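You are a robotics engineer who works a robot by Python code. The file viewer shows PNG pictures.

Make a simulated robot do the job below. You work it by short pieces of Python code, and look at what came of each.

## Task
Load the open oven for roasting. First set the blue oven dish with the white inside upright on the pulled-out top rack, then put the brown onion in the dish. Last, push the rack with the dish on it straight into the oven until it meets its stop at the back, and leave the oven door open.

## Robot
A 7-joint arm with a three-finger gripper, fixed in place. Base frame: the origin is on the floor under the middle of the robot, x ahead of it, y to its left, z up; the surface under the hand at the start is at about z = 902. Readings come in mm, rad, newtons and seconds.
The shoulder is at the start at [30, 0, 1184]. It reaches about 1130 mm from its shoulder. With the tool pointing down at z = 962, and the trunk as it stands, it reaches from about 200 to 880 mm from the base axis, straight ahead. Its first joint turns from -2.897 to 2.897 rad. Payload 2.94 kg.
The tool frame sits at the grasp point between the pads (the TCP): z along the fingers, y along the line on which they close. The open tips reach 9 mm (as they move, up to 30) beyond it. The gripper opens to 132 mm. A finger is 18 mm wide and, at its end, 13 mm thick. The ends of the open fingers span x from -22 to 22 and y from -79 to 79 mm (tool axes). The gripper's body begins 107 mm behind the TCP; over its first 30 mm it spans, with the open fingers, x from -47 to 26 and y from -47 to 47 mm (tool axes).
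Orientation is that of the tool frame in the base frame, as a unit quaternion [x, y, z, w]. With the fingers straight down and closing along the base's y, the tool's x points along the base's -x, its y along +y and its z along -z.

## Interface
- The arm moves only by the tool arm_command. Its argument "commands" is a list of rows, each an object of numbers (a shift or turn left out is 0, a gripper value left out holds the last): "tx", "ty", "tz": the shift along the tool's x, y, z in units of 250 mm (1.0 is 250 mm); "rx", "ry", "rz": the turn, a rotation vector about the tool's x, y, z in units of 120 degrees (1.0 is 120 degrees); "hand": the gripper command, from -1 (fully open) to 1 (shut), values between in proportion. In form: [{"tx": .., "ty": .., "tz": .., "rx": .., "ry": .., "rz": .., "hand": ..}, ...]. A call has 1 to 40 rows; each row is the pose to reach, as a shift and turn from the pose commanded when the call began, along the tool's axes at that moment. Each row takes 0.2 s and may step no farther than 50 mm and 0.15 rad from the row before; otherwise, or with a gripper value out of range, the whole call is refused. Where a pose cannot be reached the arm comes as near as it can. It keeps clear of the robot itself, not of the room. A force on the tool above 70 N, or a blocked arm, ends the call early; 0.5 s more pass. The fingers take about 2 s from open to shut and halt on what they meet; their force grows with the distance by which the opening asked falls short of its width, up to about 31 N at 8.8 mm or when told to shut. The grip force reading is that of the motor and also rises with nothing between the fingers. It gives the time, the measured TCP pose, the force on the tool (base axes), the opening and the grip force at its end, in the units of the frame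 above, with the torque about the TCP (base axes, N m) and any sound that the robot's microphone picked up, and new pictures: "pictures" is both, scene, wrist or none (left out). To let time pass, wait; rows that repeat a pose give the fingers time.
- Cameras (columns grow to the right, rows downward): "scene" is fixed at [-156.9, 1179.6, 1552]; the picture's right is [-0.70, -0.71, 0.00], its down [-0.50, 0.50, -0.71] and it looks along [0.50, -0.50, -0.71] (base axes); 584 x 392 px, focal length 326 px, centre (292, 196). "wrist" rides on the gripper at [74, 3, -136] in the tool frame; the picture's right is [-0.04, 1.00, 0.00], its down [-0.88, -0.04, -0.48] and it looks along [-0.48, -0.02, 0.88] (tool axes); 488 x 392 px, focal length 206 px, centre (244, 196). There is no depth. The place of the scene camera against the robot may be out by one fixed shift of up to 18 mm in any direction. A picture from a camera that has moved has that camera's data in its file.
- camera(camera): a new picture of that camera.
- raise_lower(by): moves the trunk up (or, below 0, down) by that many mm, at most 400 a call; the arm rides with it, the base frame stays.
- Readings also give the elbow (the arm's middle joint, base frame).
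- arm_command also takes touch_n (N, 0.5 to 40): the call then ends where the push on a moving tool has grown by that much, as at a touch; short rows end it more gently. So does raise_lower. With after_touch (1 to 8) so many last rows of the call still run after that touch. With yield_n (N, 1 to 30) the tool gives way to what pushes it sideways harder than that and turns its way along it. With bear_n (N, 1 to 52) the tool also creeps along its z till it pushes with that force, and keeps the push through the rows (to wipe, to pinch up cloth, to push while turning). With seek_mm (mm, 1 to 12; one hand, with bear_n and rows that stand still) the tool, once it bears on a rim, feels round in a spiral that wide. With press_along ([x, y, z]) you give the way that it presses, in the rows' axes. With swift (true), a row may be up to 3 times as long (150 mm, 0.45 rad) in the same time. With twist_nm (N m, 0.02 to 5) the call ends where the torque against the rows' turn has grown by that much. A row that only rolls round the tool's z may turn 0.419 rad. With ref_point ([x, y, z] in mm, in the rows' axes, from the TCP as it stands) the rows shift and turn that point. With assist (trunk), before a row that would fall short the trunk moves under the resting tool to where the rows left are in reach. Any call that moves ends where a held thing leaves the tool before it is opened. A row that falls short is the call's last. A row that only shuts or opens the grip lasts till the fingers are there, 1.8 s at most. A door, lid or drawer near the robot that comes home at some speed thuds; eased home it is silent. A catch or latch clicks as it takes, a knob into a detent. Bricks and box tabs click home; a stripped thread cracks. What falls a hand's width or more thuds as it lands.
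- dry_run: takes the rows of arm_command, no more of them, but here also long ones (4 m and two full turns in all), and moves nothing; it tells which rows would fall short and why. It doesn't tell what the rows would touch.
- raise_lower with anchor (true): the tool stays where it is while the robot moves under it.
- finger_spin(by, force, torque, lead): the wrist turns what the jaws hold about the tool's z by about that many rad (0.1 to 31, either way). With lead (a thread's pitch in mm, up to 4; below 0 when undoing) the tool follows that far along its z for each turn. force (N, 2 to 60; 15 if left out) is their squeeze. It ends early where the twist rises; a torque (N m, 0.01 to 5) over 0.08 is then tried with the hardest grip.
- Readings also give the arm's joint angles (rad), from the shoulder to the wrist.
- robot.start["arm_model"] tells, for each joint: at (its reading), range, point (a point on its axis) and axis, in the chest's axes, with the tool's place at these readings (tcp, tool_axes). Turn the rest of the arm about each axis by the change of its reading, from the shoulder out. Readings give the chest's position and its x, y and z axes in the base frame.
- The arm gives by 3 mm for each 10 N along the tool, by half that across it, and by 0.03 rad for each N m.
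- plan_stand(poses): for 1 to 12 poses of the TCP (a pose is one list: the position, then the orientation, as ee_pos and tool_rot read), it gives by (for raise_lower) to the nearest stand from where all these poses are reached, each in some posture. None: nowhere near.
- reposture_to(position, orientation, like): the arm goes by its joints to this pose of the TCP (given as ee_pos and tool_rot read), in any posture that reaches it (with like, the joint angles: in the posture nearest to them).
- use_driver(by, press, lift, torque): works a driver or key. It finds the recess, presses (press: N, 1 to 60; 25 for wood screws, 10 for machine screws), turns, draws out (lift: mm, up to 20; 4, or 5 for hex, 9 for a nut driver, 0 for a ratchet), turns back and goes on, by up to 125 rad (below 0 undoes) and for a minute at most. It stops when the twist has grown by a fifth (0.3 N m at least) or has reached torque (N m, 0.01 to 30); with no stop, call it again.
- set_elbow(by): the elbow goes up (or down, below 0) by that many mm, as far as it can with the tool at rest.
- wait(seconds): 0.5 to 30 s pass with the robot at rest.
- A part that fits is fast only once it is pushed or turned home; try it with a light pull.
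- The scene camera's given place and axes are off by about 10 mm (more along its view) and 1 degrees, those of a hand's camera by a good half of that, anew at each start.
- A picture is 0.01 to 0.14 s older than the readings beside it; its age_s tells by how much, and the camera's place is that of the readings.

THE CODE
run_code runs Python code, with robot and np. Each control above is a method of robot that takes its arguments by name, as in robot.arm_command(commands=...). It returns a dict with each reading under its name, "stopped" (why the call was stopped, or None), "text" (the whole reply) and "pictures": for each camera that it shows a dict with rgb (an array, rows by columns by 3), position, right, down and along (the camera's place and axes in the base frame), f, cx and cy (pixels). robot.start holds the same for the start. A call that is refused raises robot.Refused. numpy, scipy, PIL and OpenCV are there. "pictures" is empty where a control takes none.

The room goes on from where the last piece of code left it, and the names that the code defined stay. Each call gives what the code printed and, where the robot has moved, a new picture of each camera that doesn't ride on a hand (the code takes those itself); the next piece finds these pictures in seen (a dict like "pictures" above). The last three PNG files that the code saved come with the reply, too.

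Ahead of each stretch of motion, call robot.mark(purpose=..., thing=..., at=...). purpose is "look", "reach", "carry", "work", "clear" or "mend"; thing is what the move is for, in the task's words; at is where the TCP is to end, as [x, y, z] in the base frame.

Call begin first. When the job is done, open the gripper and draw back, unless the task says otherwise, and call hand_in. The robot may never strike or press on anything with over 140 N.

Request:
begin()

```text
The code runs in /workdir/runs/start0.
clock: 0.0
ee_pos: [371.8, 481.8, 1258.4]
tool_rot: [0.0, 1.0, -0.002, -0.002]
contact_force: [-0.1, 0.2, -0.2]
wrist_torque: [0.0, 0.03, 0.04]
opening: 132.1
finger_force: 0.0
joint angles: [-0.953, 0.161, 0.302, 1.344, 0.0, 1.332, 0.953]
elbow: [130.1, 141.5, 1585.6]
trunk travel left (down, up): [-248.0, 292.0]
chest position: [2.7, 6.0, 1182.9]
chest axes: [[1.0, -0.0002, -0.0028], [0.0002, 1.0, -0.0042], [0.0028, 0.0042, 1.0]]
at 0 s; pictures: scene
```

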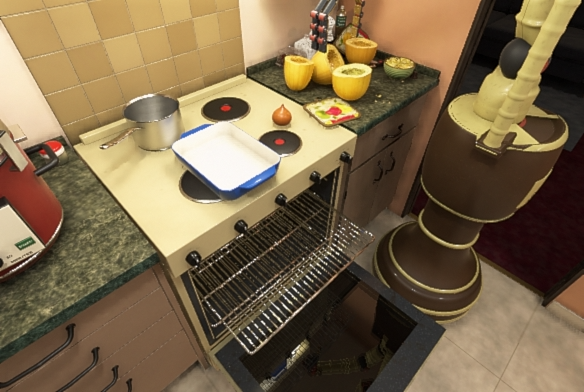

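```python
from PIL import Image
import json
print(robot.start.keys())
print(robot.start['arm_model'])
def save(p,name,s=2):
    im=Image.fromarray(p['rgb']); im=im.resize((im.width*s,im.height*s),Image.LANCZOS); im.save(name)
S=robot.camera(camera='scene'); W=robot.camera(camera='wrist')
S0=S['pictures']['scene']; W0=W['pictures']['wrist']
for p in (S0,W0): print({k:v for k,v in p.items() if k!='rgb'})
save(S0,'s.png',3); save(W0,'w.png',3)
print(W['text'])
```

```text
dict_keys(['stopped', 'text', 'clock', 'ee_pos', 'tool_rot', 'contact_force', 'wrist_torque', 'opening', 'finger_force', 'joint angles', 'elbow', 'trunk travel left (down, up)', 'chest position', 'chest axes', 'pictures', 'arm_model'])
{'at': [-0.95312, 0.16057, 0.30177, 1.3439, 0.00035, 1.33186, 0.9533], 'range': [[-2.86234, 2.86234], [-1.46608, 2.05949], [-0.45379, 1.65806], [0.03491, 2.56563], [-2.86234, 2.86234], [-2.00713, 2.00713], [-3.00197, 3.00197]], 'point': [[27.2, -4.3, -176.9], [26.7, -5.0, 1.1], [46.7, 23.2, 222.0], [125.5, 134.1, 404.3], [205.5, 246.7, 414.6], [363.8, 469.5, 350.6], [364.1, 470.0, 280.6]], 'axis': [[0.0028, 0.0042, -1.0], [-0.8153, 0.5791, 0.0001], [-0.8153, 0.5791, 0.0001], [-0.8153, 0.5791, 0.0001], [0.5638, 0.7938, -0.2283], [-0.8152, 0.5792, 0.0005], [0.0047, 0.0073, -1.0]], 'slides': [False, False, False, False, False, False, False], 'tcp': [365.0, 471.4, 82.6], 'tool_axes': [[-1.0, 0.0002, -0.0047], [0.0001, 1.0, 0.0073], [0.0047, 0.0073, -1.0]]}
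{'position': array([-156.9, 1179.6, 1552. ]), 'right': array([-0.7047, -0.7095,  0.    ]), 'down': array([-0.5008,  0.4974, -0.7084]), 'along': array([ 0.5026, -0.4992, -0.7058]), 'f': 326.3, 'cx': 292.0, 'cy': 196.0, 'age_s': 0.087}
{'position': array([ 299.7,  484.6, 1394.3]), 'right': array([ 4.38e-02,  9.99e-01, -2.00e-04]), 'down': array([ 0.8798, -0.0385,  0.4737]), 'along': array([ 0.4732, -0.0209, -0.8807]), 'f': 205.6, 'cx': 244.0, 'cy': 196.0, 'age_s': 0.021}
taken
at 0 s; pictures: s.png, w.png
```

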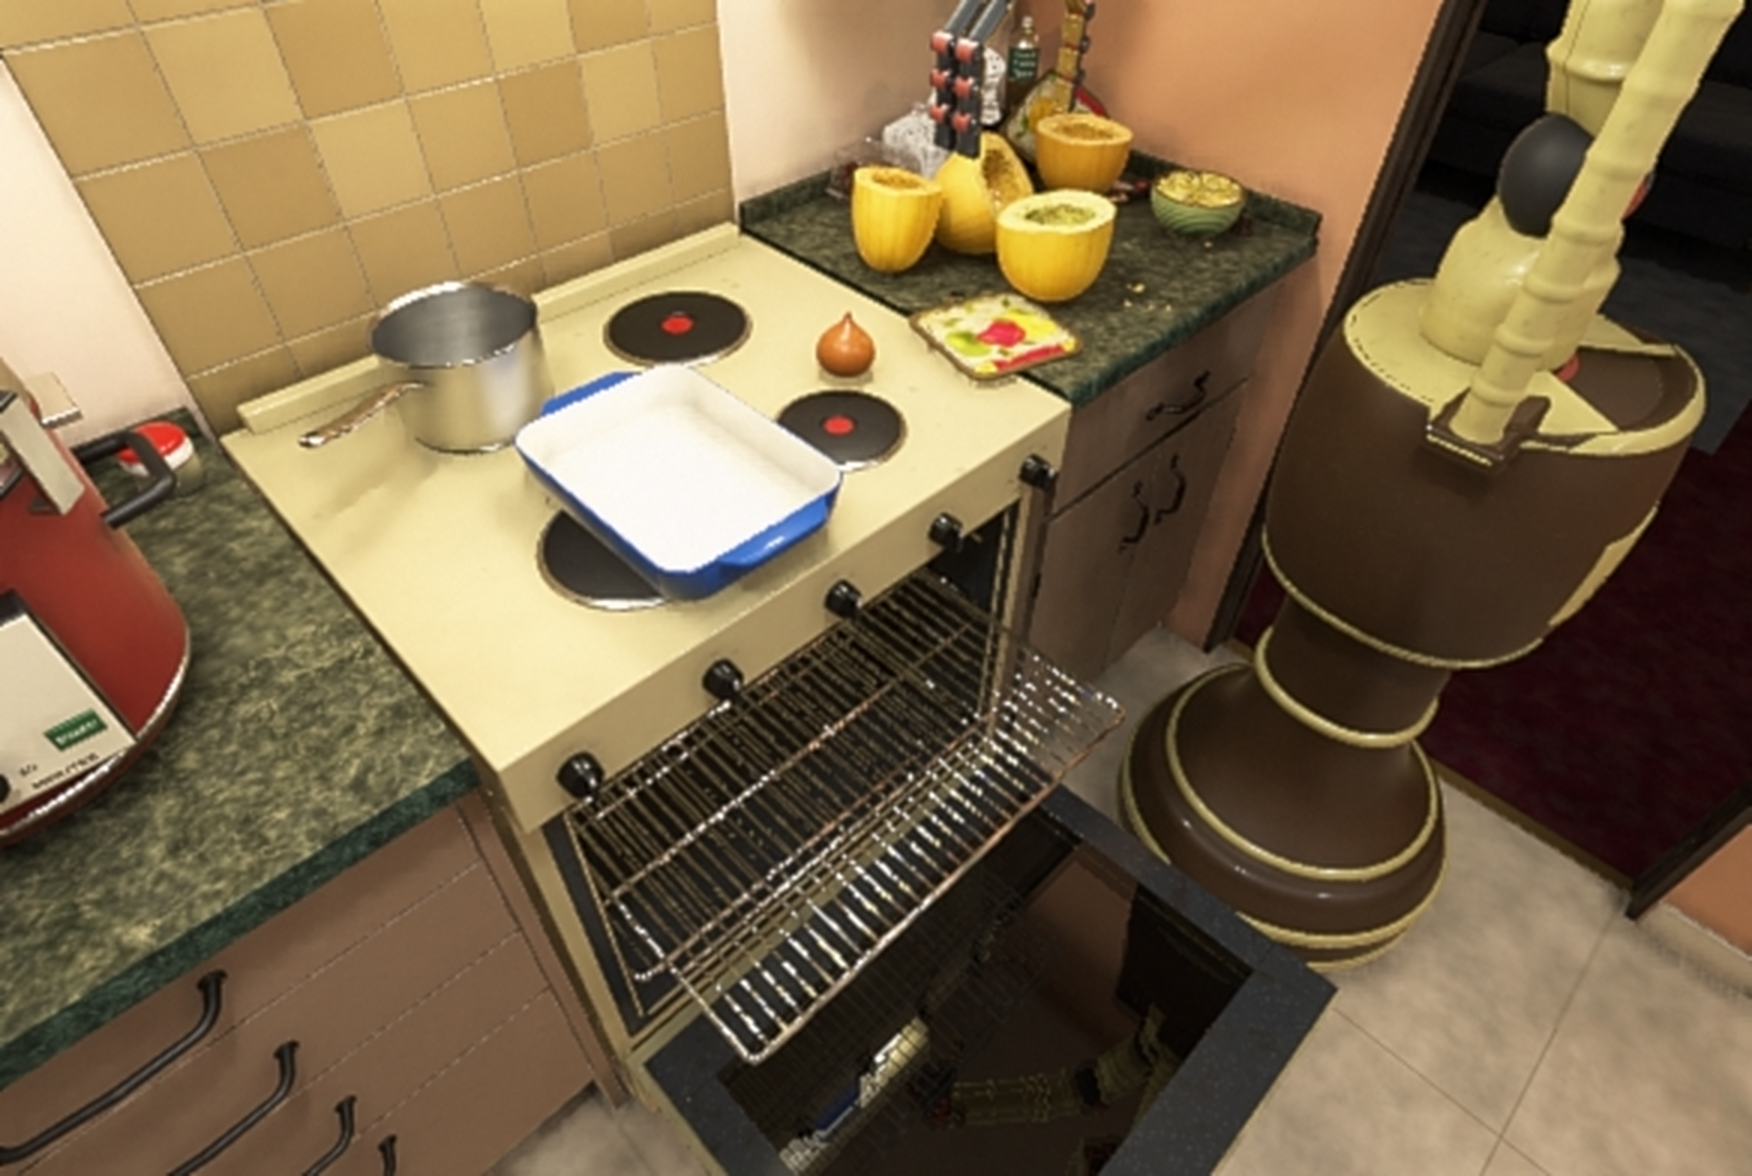

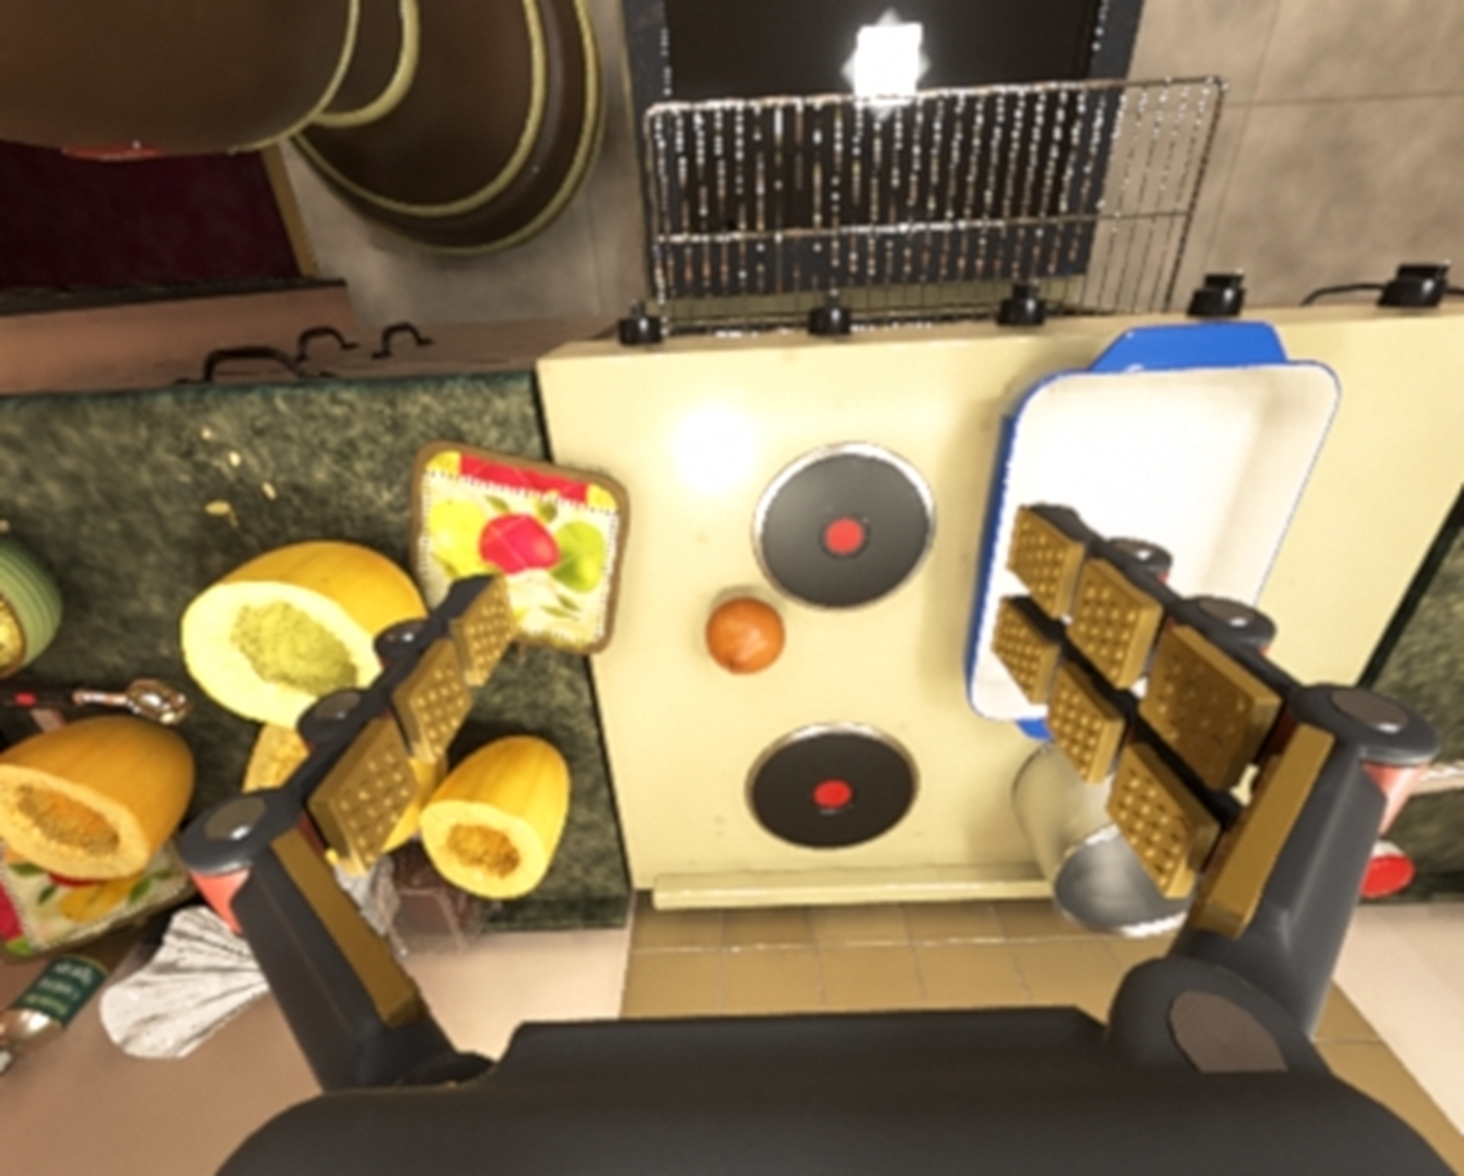

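```python
import cv2
from PIL import ImageDraw
def ray(p,u,v):
    d=p['along']+p['right']*(u-p['cx'])/p['f']+p['down']*(v-p['cy'])/p['f']
    return np.array(p['position'],float), d/np.linalg.norm(d)
def onz(p,u,v,z):
    o,d=ray(p,u,v); return o+d*(z-o[2])/d[2]
def onax(p,u,v,ax,val):
    o,d=ray(p,u,v); return o+d*(val-o[ax])/d[ax]
def proj(p,X):
    d=np.array(X,float)-p['position']; z=d@p['along']
    return np.array([p['cx']+p['f']*(d@p['right'])/z, p['cy']+p['f']*(d@p['down'])/z]).T
def tri(obs):
    A=np.zeros((3,3)); b=np.zeros(3); R=[]
    for p,u,v in obs:
        o,d=ray(p,u,v); M=np.eye(3)-np.outer(d,d); A+=M; b+=M@o; R.append((o,M))
    X=np.linalg.solve(A,b)
    return X.round(1), [round(float(np.linalg.norm(M@(X-o))),1) for o,M in R]
def crop(p,box,name,s=8,grid=10,pts=None):
    im=Image.fromarray(p['rgb']).crop(box); im=im.resize((im.width*s,im.height*s),Image.BICUBIC)
    d=ImageDraw.Draw(im)
    if grid:
        for u in range((box[0]+grid-1)//grid*grid,box[2],grid):
            x=(u-box[0])*s; d.line([(x,0),(x,10)],fill=(255,0,0)); d.text((x+2,10),str(u),fill=(255,0,0))
            for v in range((box[1]+grid-1)//grid*grid,box[3],grid):
                y=(v-box[1])*s; d.ellipse([x-1,y-1,x+1,y+1],fill=(255,0,255))
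        for v in range((box[1]+grid-1)//grid*grid,box[3],grid):
            y=(v-box[1])*s; d.line([(0,y),(10,y)],fill=(255,0,0)); d.text((12,y-4),str(v),fill=(255,0,0))
    if pts is not None:
        for u,v in pts:
            x=(u-box[0])*s;y=(v-box[1])*s; d.ellipse([x-2,y-2,x+2,y+2],fill=(0,255,0))
    im.save(name)
pairs={'stove corner FR':((1068,405),(538,362)),
'small plate':((838,426),(843,536)),'rear plate':((677,324),(832,793)),
'onion':((845,350),(745,636)),
'rack front R':((1127,712),(648,106)),'rack front L':((752,1064),(1226,78)),
'knob1':((1040,472),(640,320)),'knob2':((950,533),(831,310)),'knob3':((846,601),(1024,298)),'knob4':((725,682),(1221,286)),'knob5':((584,779),(1419,277)),
'stove back R':((740,236),(636,890))}
for k,(a,b) in pairs.items():
    print(k,tri([(S0,a[0]/3,a[1]/3),(W0,b[0]/3,b[1]/3)]))
crop(S0,(160,105,300,215),'a.png',10)
crop(W0,(310,90,460,260),'b.png',8)
crop(S0,(170,150,390,370),'c.png',6)
```

```text
stove corner FR (array([368.4, 333.5, 890.7]), [3.9, 3.9])
small plate (array([516.1, 570.9, 905.3]), [0.3, 0.3])
rear plate (array([816.1, 570.3, 910.8]), [0.1, 0.1])
onion (array([597.6, 482.8, 930. ]), [0.5, 0.5])
rack front R (array([159.3, 404.7, 561.9]), [7.6, 7.6])
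rack front L (array([ 163.3, 1018.3,  565.1]), [8.0, 8.0])
knob1 (array([344.8, 408.9, 845.7]), [3.0, 3.0])
knob2 (array([344.3, 564.7, 848.4]), [3.4, 3.4])
knob3 (array([343.4, 718.1, 853.5]), [5.1, 5.1])
knob4 (array([342.2, 870.6, 857. ]), [6.3, 6.3])
knob5 (array([ 341.9, 1021.3,  858.7]), [5.8, 5.8])
stove back R (array([983.8, 334.7, 896.1]), [2.9, 2.9])
at 0 s; pictures: a.png, b.png, c.png
```

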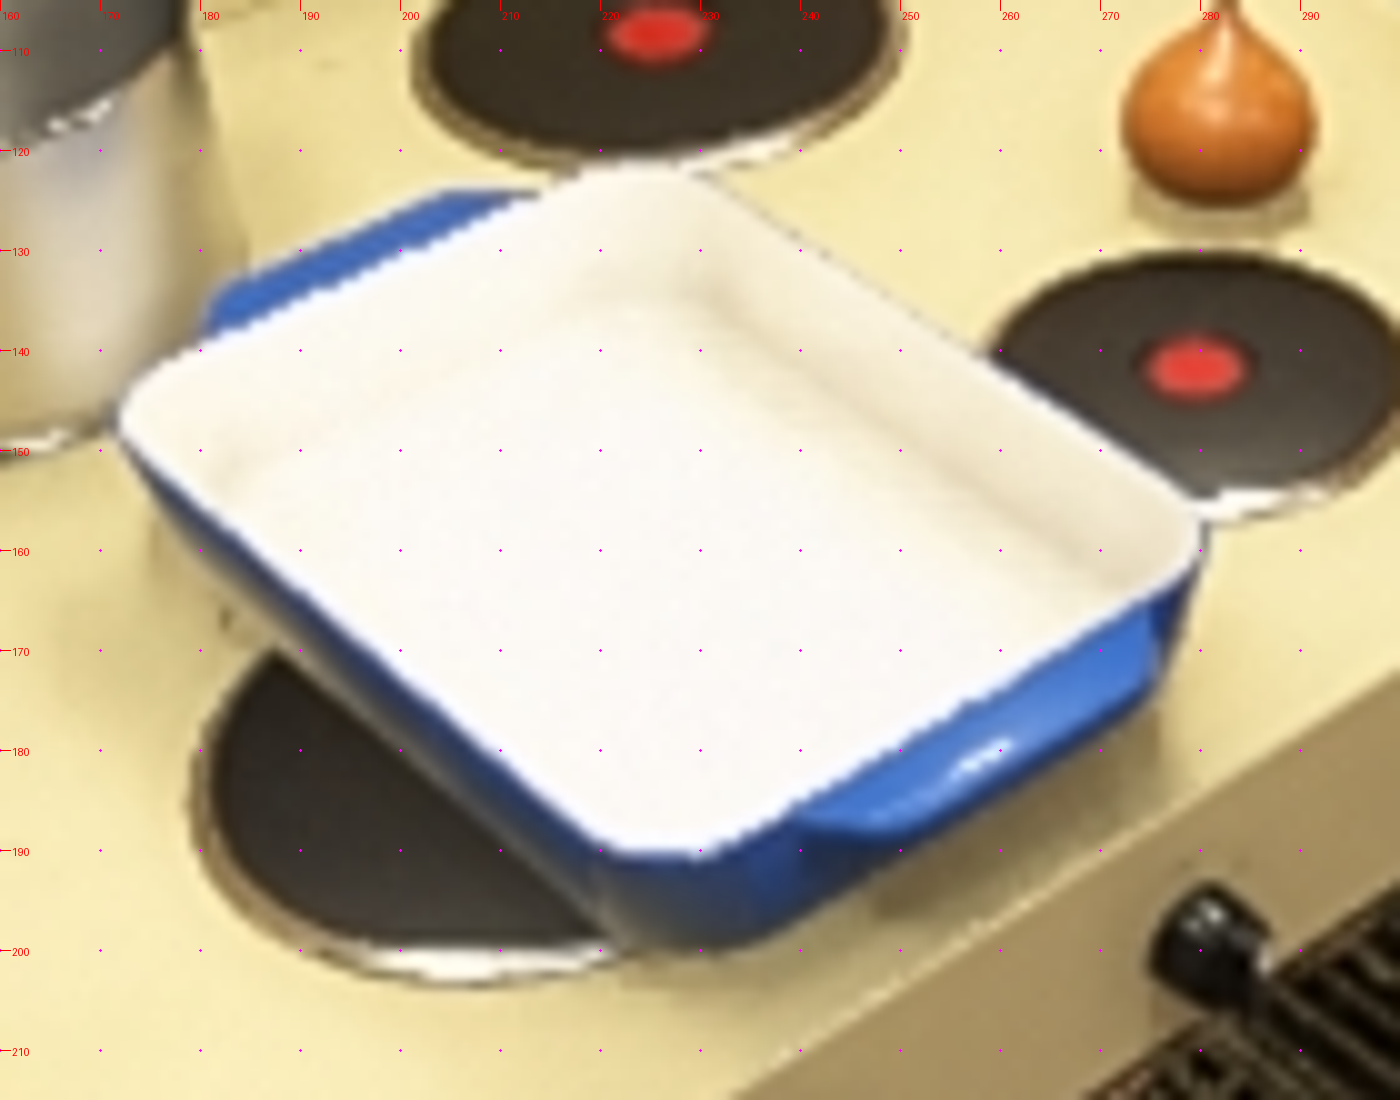

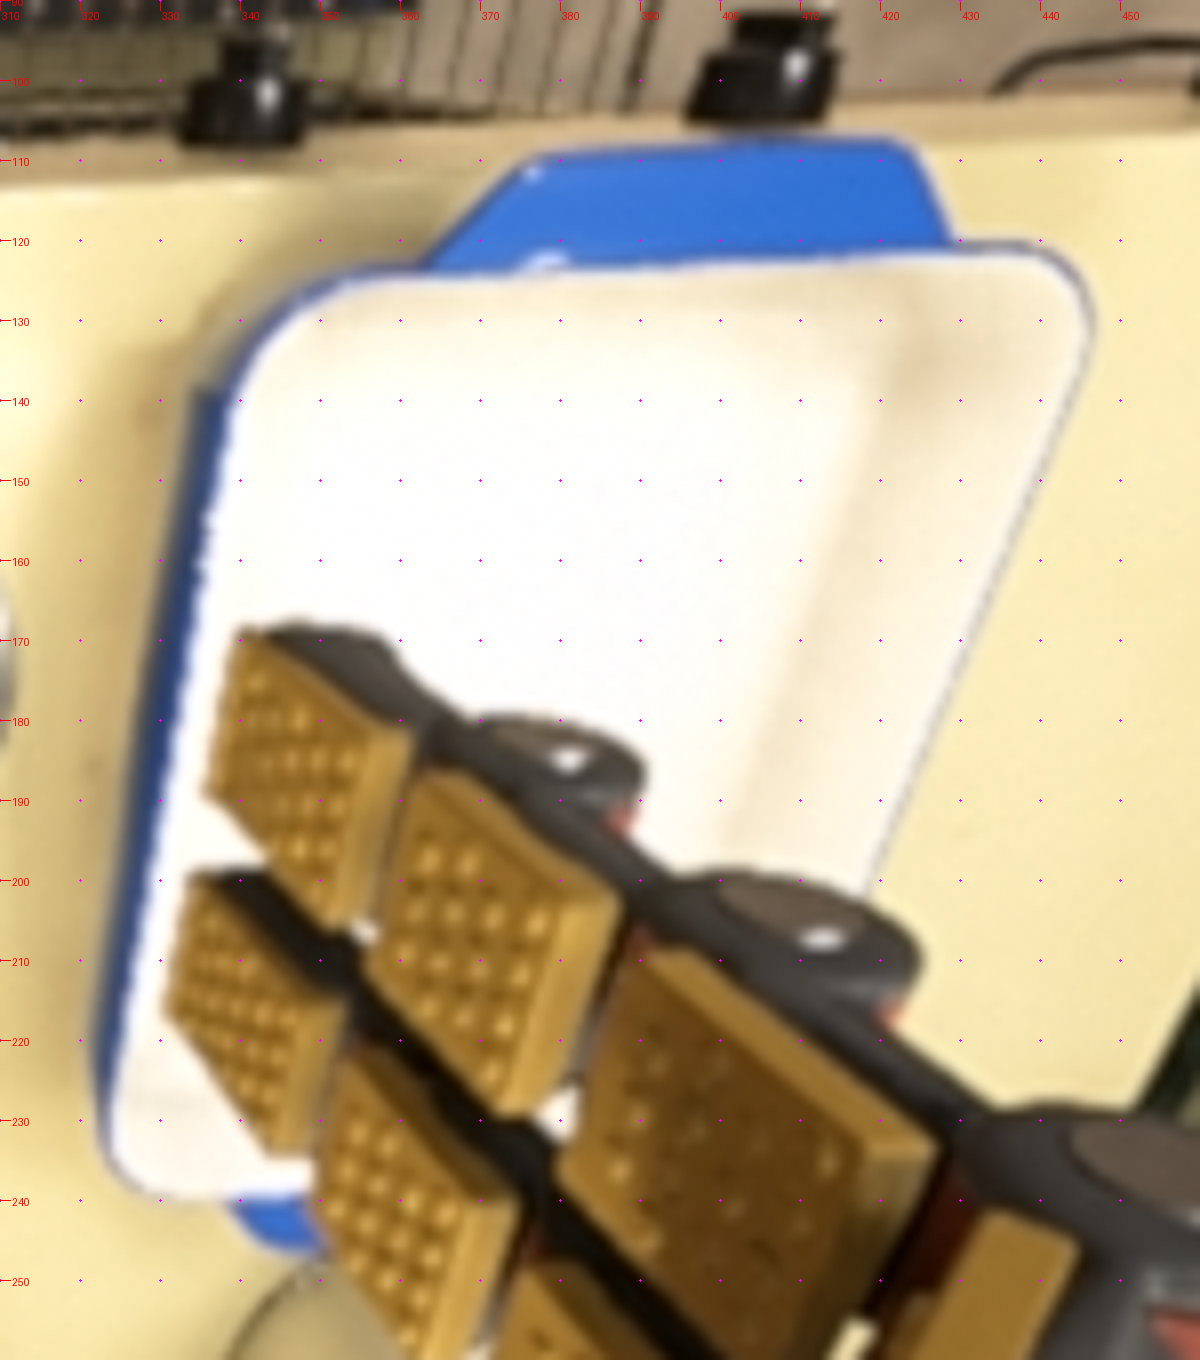

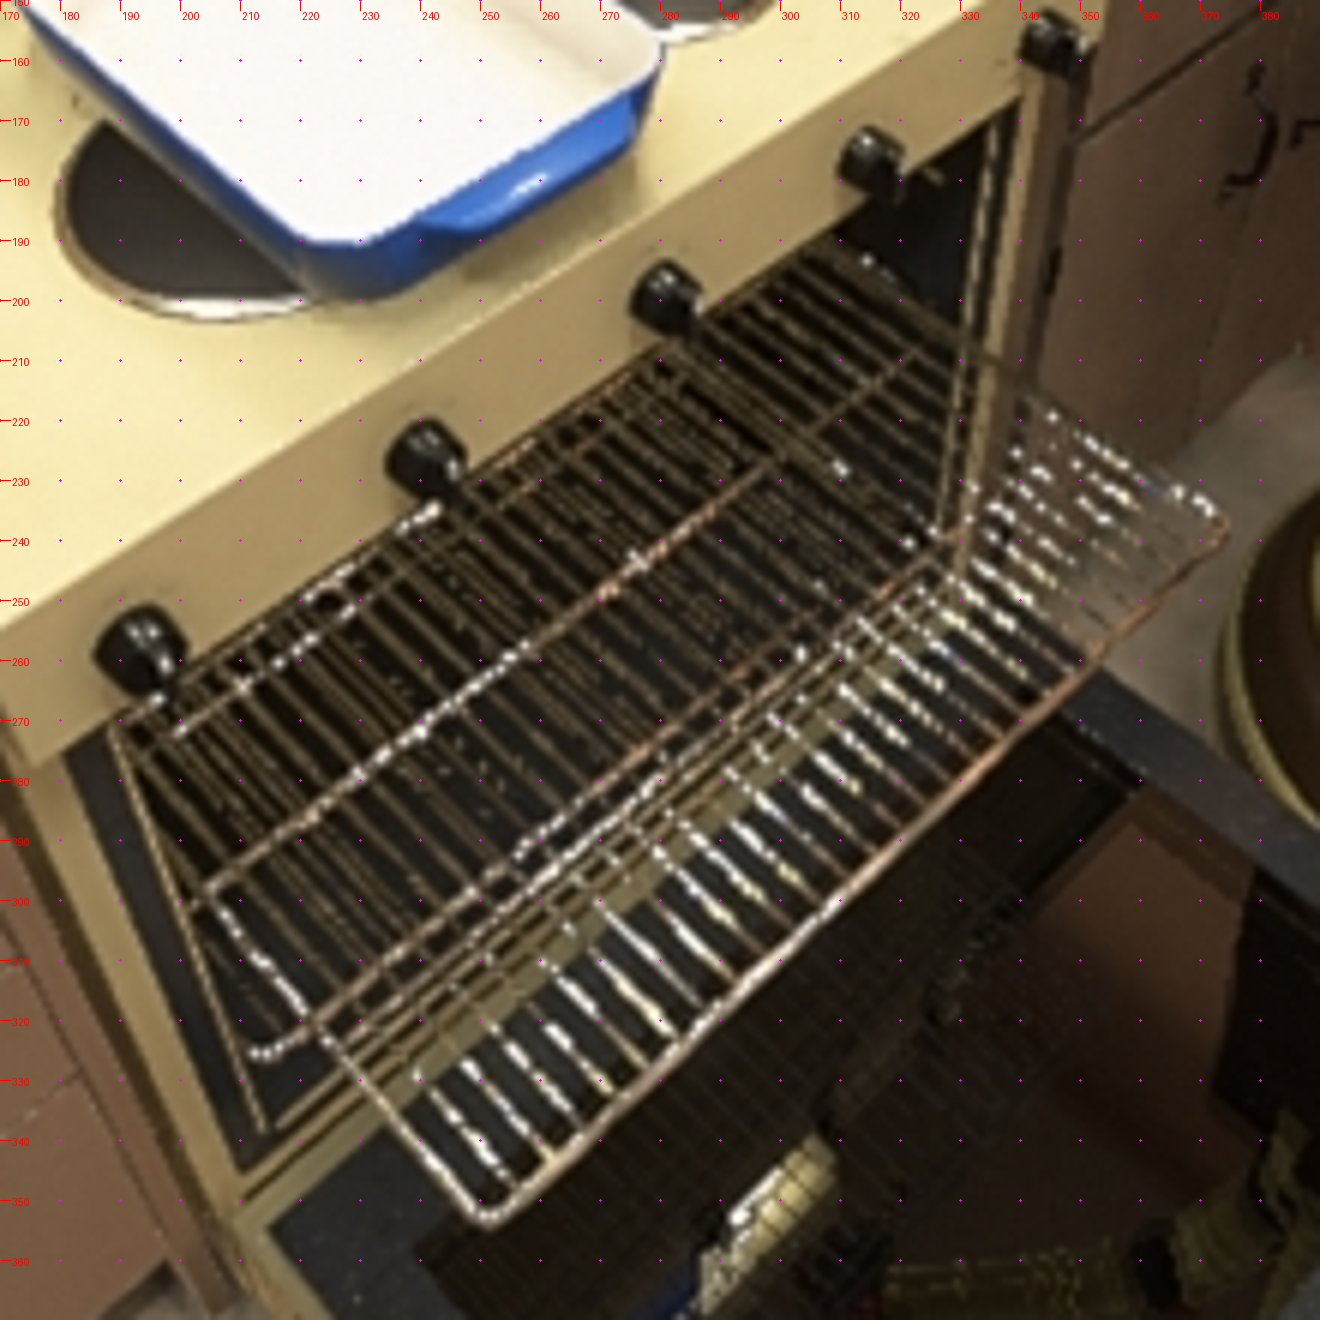

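```python
from scipy.spatial.transform import Rotation as Rot, Slerp
from scipy.optimize import least_squares
d_pairs={'h base R':((275,165),(362.5,123.5)),'h base L':((239,186),(429.3,121)),'h tip R':((275.5,173.5),(376,109.3)),'h tip L':((248,188.5),(423,107.3)),
'far base R':((214,124.5),(338.5,240)),'far tip R':((204.5,124),(344,246))}
for k,(a,b) in d_pairs.items(): print(k,tri([(S0,*a),(W0,*b)]))
for z in (950,955,960,965):
    print(z)
    print(' W right edge',[onz(W0,u,v,z).round()[:2] for u,v in [(338.5,142),(331,182),(323.5,228)]],' left',[onz(W0,u,v,z).round()[:2] for u,v in [(445,138),(431,172),(418.5,200)]],'front',[onz(W0,u,v,z).round()[:2] for u,v in [(358,123.5),(432,120.5)]],'back',onz(W0,335,240,z).round())
    print(' S right edge',[onz(S0,u,v,z).round()[:2] for u,v in [(233,124),(259,141),(277,153)]],' left',[onz(S0,u,v,z).round()[:2] for u,v in [(174,151),(198,171.5),(218,188)]],'front',[onz(S0,u,v,z).round()[:2] for u,v in [(234,189),(277,163.5)]],'back',[onz(S0,u,v,z).round()[:2] for u,v in [(180,139),(214,124.5)]])
crop(W0,(200,10,420,130),'a.png',7)
crop(W0,(170,100,330,310),'b.png',6)
crop(S0,(60,60,380,300),'c.png',5)
```

```text
h base R (array([376.7, 715.3, 970.3]), [1.0, 1.0])
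h base L (array([376.9, 842. , 973.6]), [0.7, 0.7])
h tip R (array([351.9, 736.7, 967.4]), [0.8, 0.8])
h tip L (array([354.6, 827.5, 968. ]), [3.8, 3.8])
far base R (array([667.8, 717. , 971.7]), [1.1, 1.1])
far tip R (array([691.6, 736.7, 970.7]), [0.0, 0.0])
950
 W right edge [array([416., 683.]), array([510., 681.]), array([645., 682.])]  left [array([417., 908.]), array([494., 908.]), array([569., 906.])] front [array([379., 716.]), array([380., 867.])] back [688. 720. 950.]
 S right edge [array([654., 653.]), array([519., 655.]), array([434., 657.])]  left [array([661., 872.]), array([529., 873.]), array([433., 873.])] front [array([400., 845.]), array([397., 690.])] back [array([704., 825.]), array([697., 700.])]
955
 W right edge [array([414., 681.]), array([507., 679.]), array([641., 680.])]  left [array([416., 903.]), array([492., 903.]), array([566., 901.])] front [array([378., 714.]), array([379., 862.])] back [683. 717. 955.]
 S right edge [array([648., 657.]), array([513., 659.]), array([429., 661.])]  left [array([655., 874.]), array([523., 876.]), array([428., 876.])] front [array([395., 848.]), array([393., 695.])] back [array([696., 828.]), array([690., 704.])]
960
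 W right edge [array([413., 678.]), array([505., 677.]), array([637., 678.])]  left [array([414., 898.]), array([490., 899.]), array([563., 896.])] front [array([377., 711.]), array([378., 858.])] back [679. 715. 960.]
 S right edge [array([641., 662.]), array([508., 663.]), array([424., 665.])]  left [array([648., 877.]), array([517., 878.]), array([423., 878.])] front [array([391., 851.]), array([388., 699.])] back [array([689., 831.]), array([683., 708.])]
965
 W right edge [array([412., 676.]), array([503., 675.]), array([633., 676.])]  left [array([413., 894.]), array([488., 894.]), array([559., 892.])] front [array([376., 709.]), array([377., 854.])] back [675. 712. 965.]
 S right edge [array([634., 666.]), array([502., 668.]), array([419., 670.])]  left [array([641., 879.]), array([512., 881.]), array([418., 881.])] front [array([386., 853.]), array([384., 703.])] back [array([682., 834.]), array([676., 712.])]
at 0 s; pictures: a.png, b.png, c.png
```

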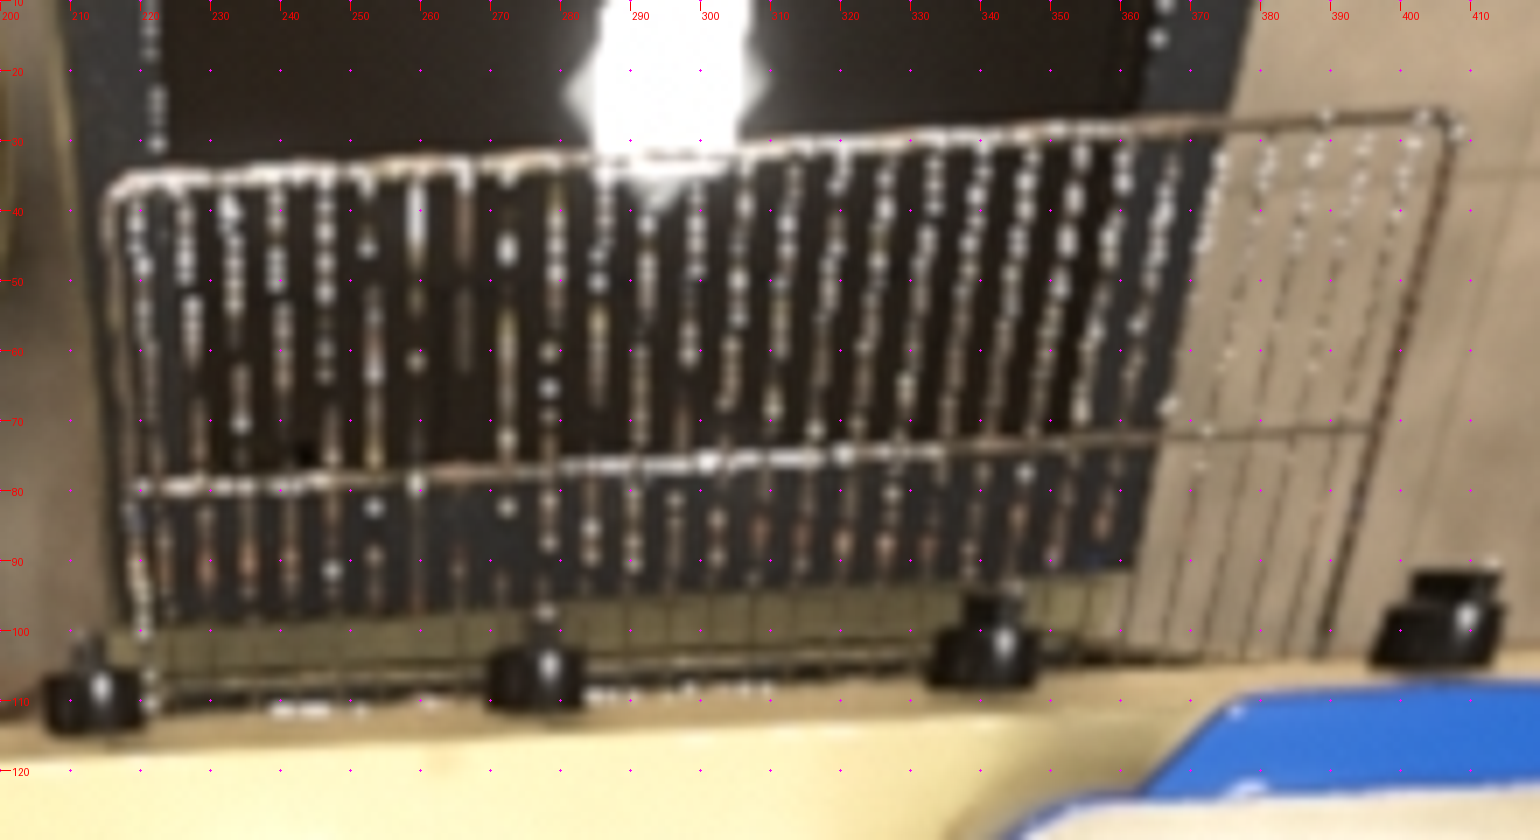

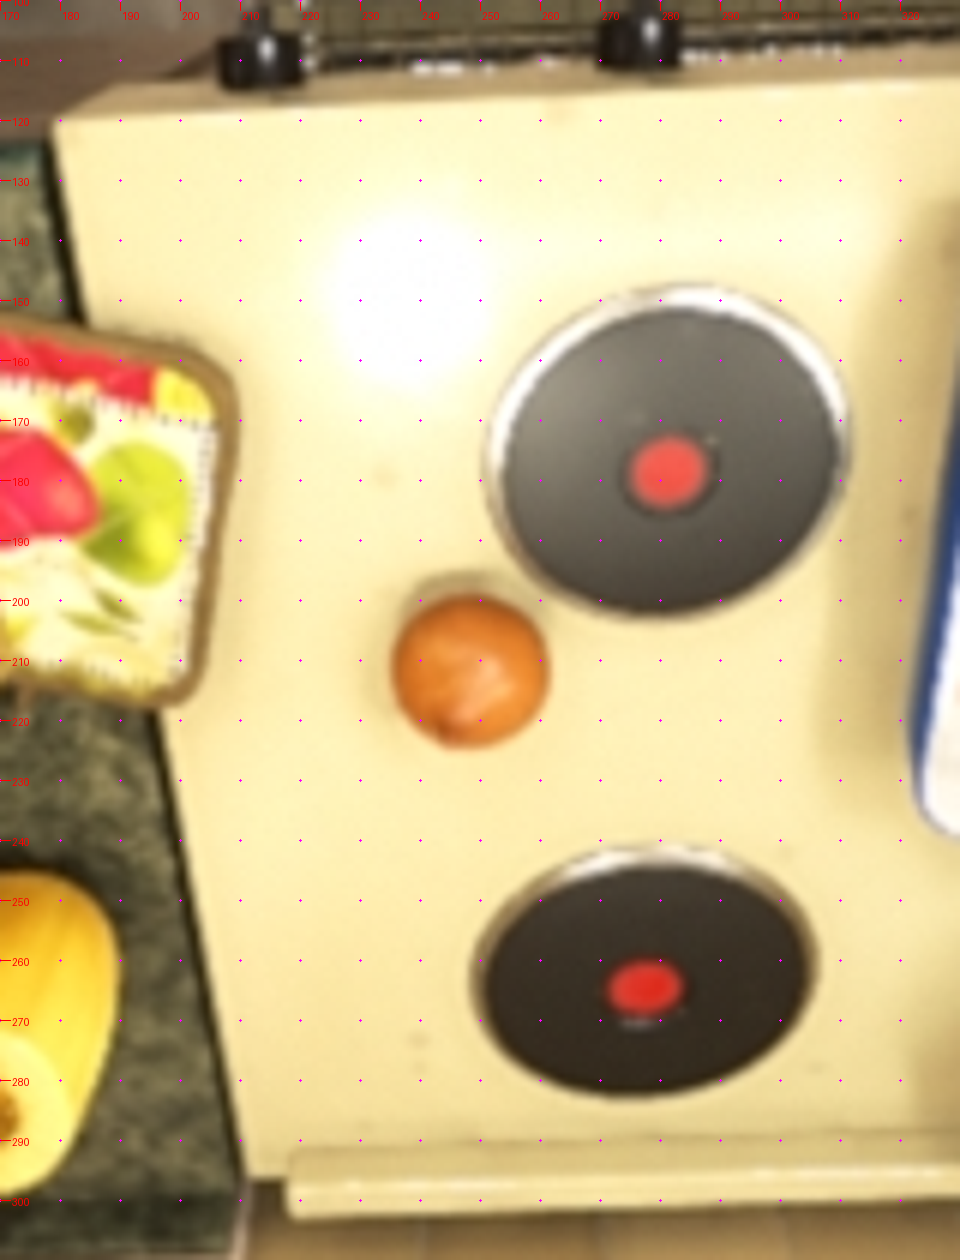

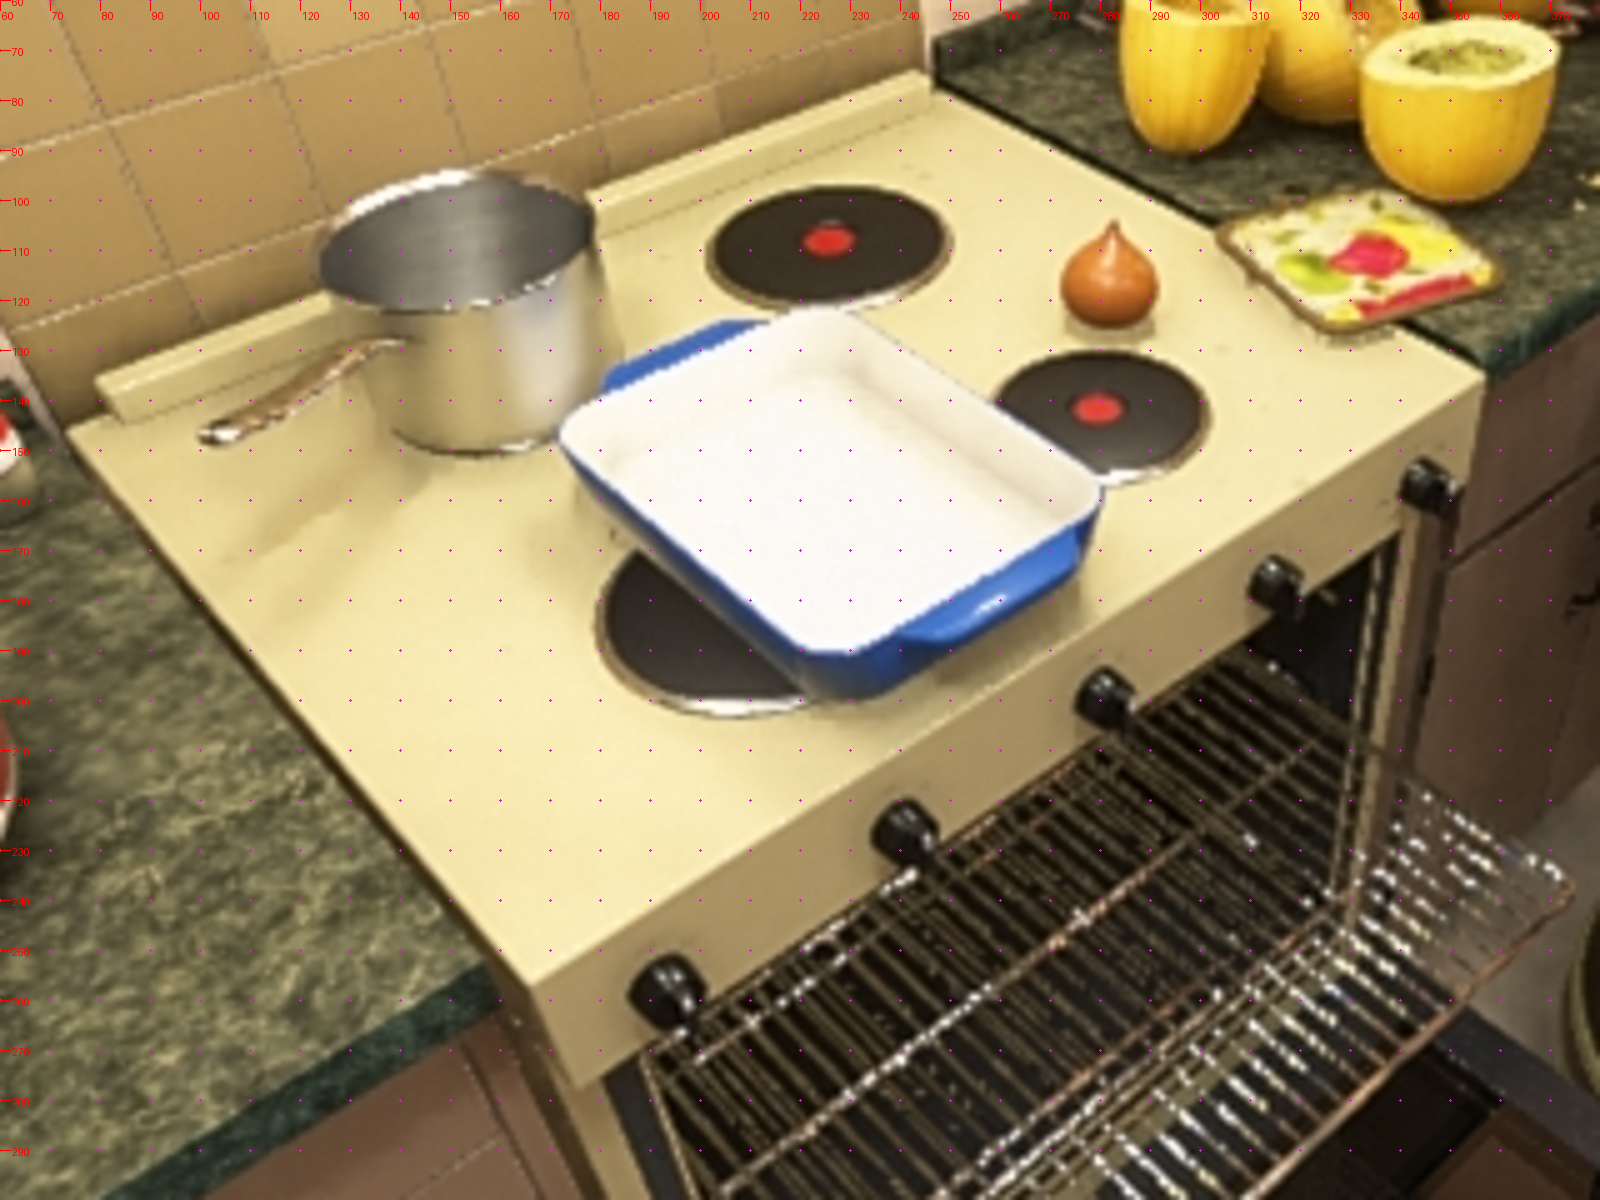

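```python
st=robot.start
R0=Rot.from_quat(st['tool_rot']).as_matrix(); P0=np.array(st['ee_pos'])
def cam_in_tool(p,P,R):
    q=dict(p); q['position']=R.T@(p['position']-P)
    for k in ('right','down','along'): q[k]=R.T@p[k]
    return q
WT=cam_in_tool(W0,P0,R0); print({k:v for k,v in WT.items() if k!='rgb'})
for u,v in [(339.5,168.5),(335,189.5),(357,181),(351,206),(362,186),(355,210),(381,203),(372,229),(390,208),(379,236),(419,234),(333.5,199),(330,217),(343.5,234.5)]:
    print((u,v),onax(WT,u,v,1,66).round(1))
for u,v in [(503/3,575/3),(513/3,637/3),(311/3,795/3),(350/3,868/3)]:
    print((u,v),onax(WT,u,v,1,-66).round(1))
am=st['arm_model']
def fk(q,chest=np.array(st['chest position']),CA=np.array(st['chest axes']).T):
    R=np.eye(3); t=np.zeros(3); pts=[]
    for i in range(7):
        a=np.array(am['axis'][i]); a=a/np.linalg.norm(a); p=np.array(am['point'][i])
        pts.append(R@p+t)
        Ri=Rot.from_rotvec(a*(q[i]-am['at'][i])).as_matrix()
        t=t+R@(p-Ri@p); R=R@Ri
    return chest+CA@(R@np.array(am['tcp'])+t), CA@R@np.array(am['tool_axes']).T, [chest+CA@p for p in pts]
print(fk(am['at']))
def Rz(a): return Rot.from_euler('z',a,degrees=True).as_matrix()
def Rx(a): return Rot.from_euler('x',a,degrees=True).as_matrix()
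def Ry(a): return Rot.from_euler('y',a,degrees=True).as_matrix()
RD=np.diag([-1.,1,-1])
Rg=Rx(12)@Rz(180)@RD
print(Rg.round(2))
Rp=Rz(-90)@Rg
def pose(P,R): return list(map(float,P))+list(map(float,Rot.from_matrix(R).as_quat()))
print(robot.plan_stand(poses=[pose((522,680,950),Rg),pose((522,670,1050),Rg)])['text'])
print(robot.plan_stand(poses=[pose((522,680,950),Rg),pose((522,670,1050),Rg),pose((90,712,1020),Rp),pose((90,712,650),Rp),pose((200,712,610),Rp)])['text'])
print(robot.plan_stand(poses=[pose((597,483,930),RD),pose((270,712,610),RD)])['text'])
```

```text
{'position': array([  72.64304126,    2.25695874, -135.62062783]), 'right': array([-0.04379246,  0.99899246, -0.00397117]), 'down': array([-0.87789848, -0.04040152, -0.47705759]), 'along': array([-0.47671915, -0.01738085,  0.87887672]), 'f': 205.6, 'cx': 244.0, 'cy': 196.0, 'age_s': 0.021}
(339.5, 168.5) [19.1 66.  -3. ]
(335, 189.5) [ 2.6 66.  -2.1]
(357, 181) [ 20.6  66.  -26.9]
(351, 206) [  3.6  66.  -26.9]
(362, 186) [ 20.2  66.  -32.8]
(355, 210) [  3.9  66.  -32. ]
(381, 203) [ 19.8  66.  -50.9]
(372, 229) [  3.9  66.  -50.4]
(390, 208) [ 21.   66.  -57.2]
(379, 236) [  4.3  66.  -56.4]
(419, 234) [ 20.4  66.  -74.8]
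(333.5, 199) [-5.1 66.  -2.6]
(330, 217) [-21.4  66.   -2.4]
(343.5, 234.5) [-19.4  66.  -26.1]
(167.66666666666666, 191.66666666666666) [ -5.2 -66.   21.3]
(171.0, 212.33333333333334) [-23.9 -66.   17.6]
(103.66666666666667, 265.0) [  1.6 -66.  -66.5]
(116.66666666666667, 289.3333333333333) [-15.8 -66.  -66.3]
(array([ 368.02556,  477.67392, 1262.49812]), array([[-1.00001312e+00,  3.20440000e-04,  1.90146000e-03],
       [ 3.80260000e-04,  1.00003064e+00,  3.09906000e-03],
       [-1.90084000e-03,  3.09972000e-03, -1.00004382e+00]]), [array([2.9403820e+01, 9.5158000e-01, 1.0059419e+03]), array([2.94020800e+01, 9.99280000e-01, 1.18394624e+03]), array([  50.02624,   30.12306, 1404.6718 ]), array([ 129.35886,  141.77296, 1586.28538]), array([ 209.41022,  254.40022, 1595.88846]), array([ 367.57558,  476.89976, 1530.50946]), array([ 367.67968,  477.1057 , 1460.50652])])
[[ 1.   -0.    0.  ]
 [-0.   -0.98  0.21]
 [-0.   -0.21 -0.98]]
by: 0.0
by: None
by: -100.0
at 0 s; pictures: scene
```

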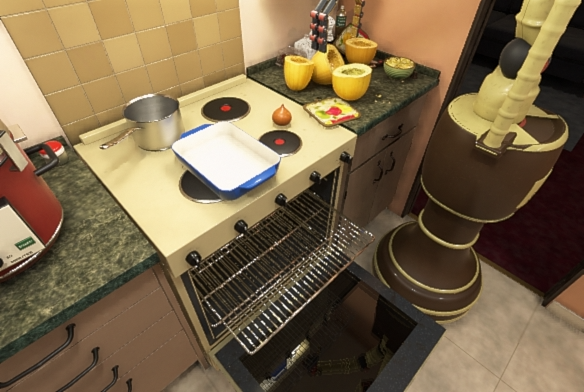

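```python
lo=np.array(am['range'])[:,0]; hi=np.array(am['range'])[:,1]
def ik(P,R,q0,dz=0):
    ch=np.array(st['chest position'])+[0,0,dz]
    def f(q):
        p,r,_=fk(q,ch)
        return np.r_[(p-P),300*Rot.from_matrix(r@R.T).as_rotvec(),0.5*(q-q0)]
    s=least_squares(f,np.clip(q0,lo+1e-3,hi-1e-3),bounds=(lo,hi))
    return s.x.round(2), np.linalg.norm(s.fun[:6]).round(1)
q0=np.array(am['at']); q0[6]-=2
for P,R in [((522,680,950),Rg),((522,670,1050),Rg),((90,712,1020),Rp),((90,712,650),Rp),((200,712,610),Rp),((200,660,610),Rp)]:
    print(P,robot.plan_stand(poses=[pose(P,R)])['text'],[ik(np.array(P),R,q0,dz) for dz in (0,-100,-200)])
print(robot.plan_stand(poses=[pose((522,680,950),Rg),pose((200,712,610),Rp)]))
```

```text
(522, 680, 950) by: 0.0 [(array([-0.9 ,  0.94,  0.28,  0.8 ,  0.16,  0.96, -2.32]), np.float64(0.0)), (array([-0.9 ,  0.87,  0.21,  0.79,  0.14,  1.11, -2.29]), np.float64(0.0)), (array([-0.9 ,  0.87,  0.12,  0.7 ,  0.13,  1.29, -2.27]), np.float64(0.0))]
(522, 670, 1050) by: 100.0 [(array([-0.89,  0.84,  0.24,  0.82,  0.15,  1.09, -2.31]), np.float64(0.0)), (array([-0.89,  0.83,  0.14,  0.74,  0.14,  1.27, -2.28]), np.float64(0.0)), (array([-0.89,  0.93, -0.02,  0.54,  0.13,  1.53, -2.24]), np.float64(0.0))]
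(90, 712, 1020) by: None [(array([-1.56,  0.59,  0.42,  1.1 , -0.24,  1.05,  0.12]), np.float64(0.0)), (array([-1.56,  0.53,  0.33,  1.07, -0.22,  1.21,  0.07]), np.float64(0.0)), (array([-1.56,  0.53,  0.22,  0.98, -0.21,  1.4 ,  0.03]), np.float64(0.0))]
(90, 712, 650) by: None [(array([-1.56,  1.16,  0.51,  0.81, -0.33,  0.69,  0.25]), np.float64(0.0)), (array([-1.56,  0.94,  0.54,  0.94, -0.31,  0.75,  0.23]), np.float64(0.0)), (array([-1.56,  0.77,  0.52,  1.03, -0.28,  0.83,  0.19]), np.float64(0.0))]
(200, 712, 610) by: -200.0 [(array([-1.41,  1.29,  0.45,  0.72, -0.34,  0.67,  0.1 ]), np.float64(0.0)), (array([-1.41,  1.05,  0.51,  0.87, -0.32,  0.71,  0.08]), np.float64(0.0)), (array([-1.41,  0.86,  0.51,  0.98, -0.3 ,  0.78,  0.05]), np.float64(0.0))]
(200, 660, 610) by: -200.0 [(array([-1.4 ,  1.12,  0.64,  0.82, -0.39,  0.56,  0.16]), np.float64(0.0)), (array([-1.4 ,  0.89,  0.67,  0.97, -0.37,  0.61,  0.13]), np.float64(0.0)), (array([-1.4 ,  0.71,  0.64,  1.1 , -0.33,  0.69,  0.08]), np.float64(0.0))]
{'stopped': None, 'text': 'by: -100.0', 'by': -100.0, 'pictures': {}}
at 0 s; pictures: scene
```

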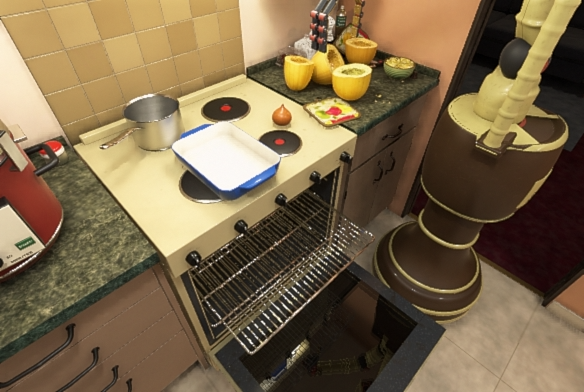

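```python
CUR={'P':P0.copy(),'R':R0.copy()}
def row(P,R,hand=None,base=None):
    b=base or CUR
    t=b['R'].T@(np.array(P,float)-b['P'])/250; r=Rot.from_matrix(b['R'].T@R).as_rotvec()/np.radians(120)
    d=dict(tx=t[0],ty=t[1],tz=t[2],rx=r[0],ry=r[1],rz=r[2]); d={k:float(v) for k,v in d.items()}
    if hand is not None: d['hand']=float(hand)
    return d
def dry(wps): return robot.dry_run(commands=[row(w[0],w[1]) for w in wps])['text']
wps=[((450,560,1200),Rz(90)@RD),((522,660,1050),Rg),((522,680,950),Rg),((522,680,1010),Rg),((330,700,1010),Rz(-45)@Rg),((150,712,1010),Rp),((120,712,1010),Rp),((90,712,1010),Rp),((90,712,650),Rp),((200,712,610),Rp)]
print(dry(wps))
crop(S0,(400,0,584,200),'a.png',6)
```

```text
would fall short: row 2, 3, 4, 5, 6, 7, 8, 9, 10 (row 2: joint 7 at its end (1 is at the shoulder); short by 37.0 mm and 0.908 rad; another posture of the arm reaches the last pose; with assist the robot looks for a place from which the rows are in reach)
at 0 s; pictures: scene, a.png
```

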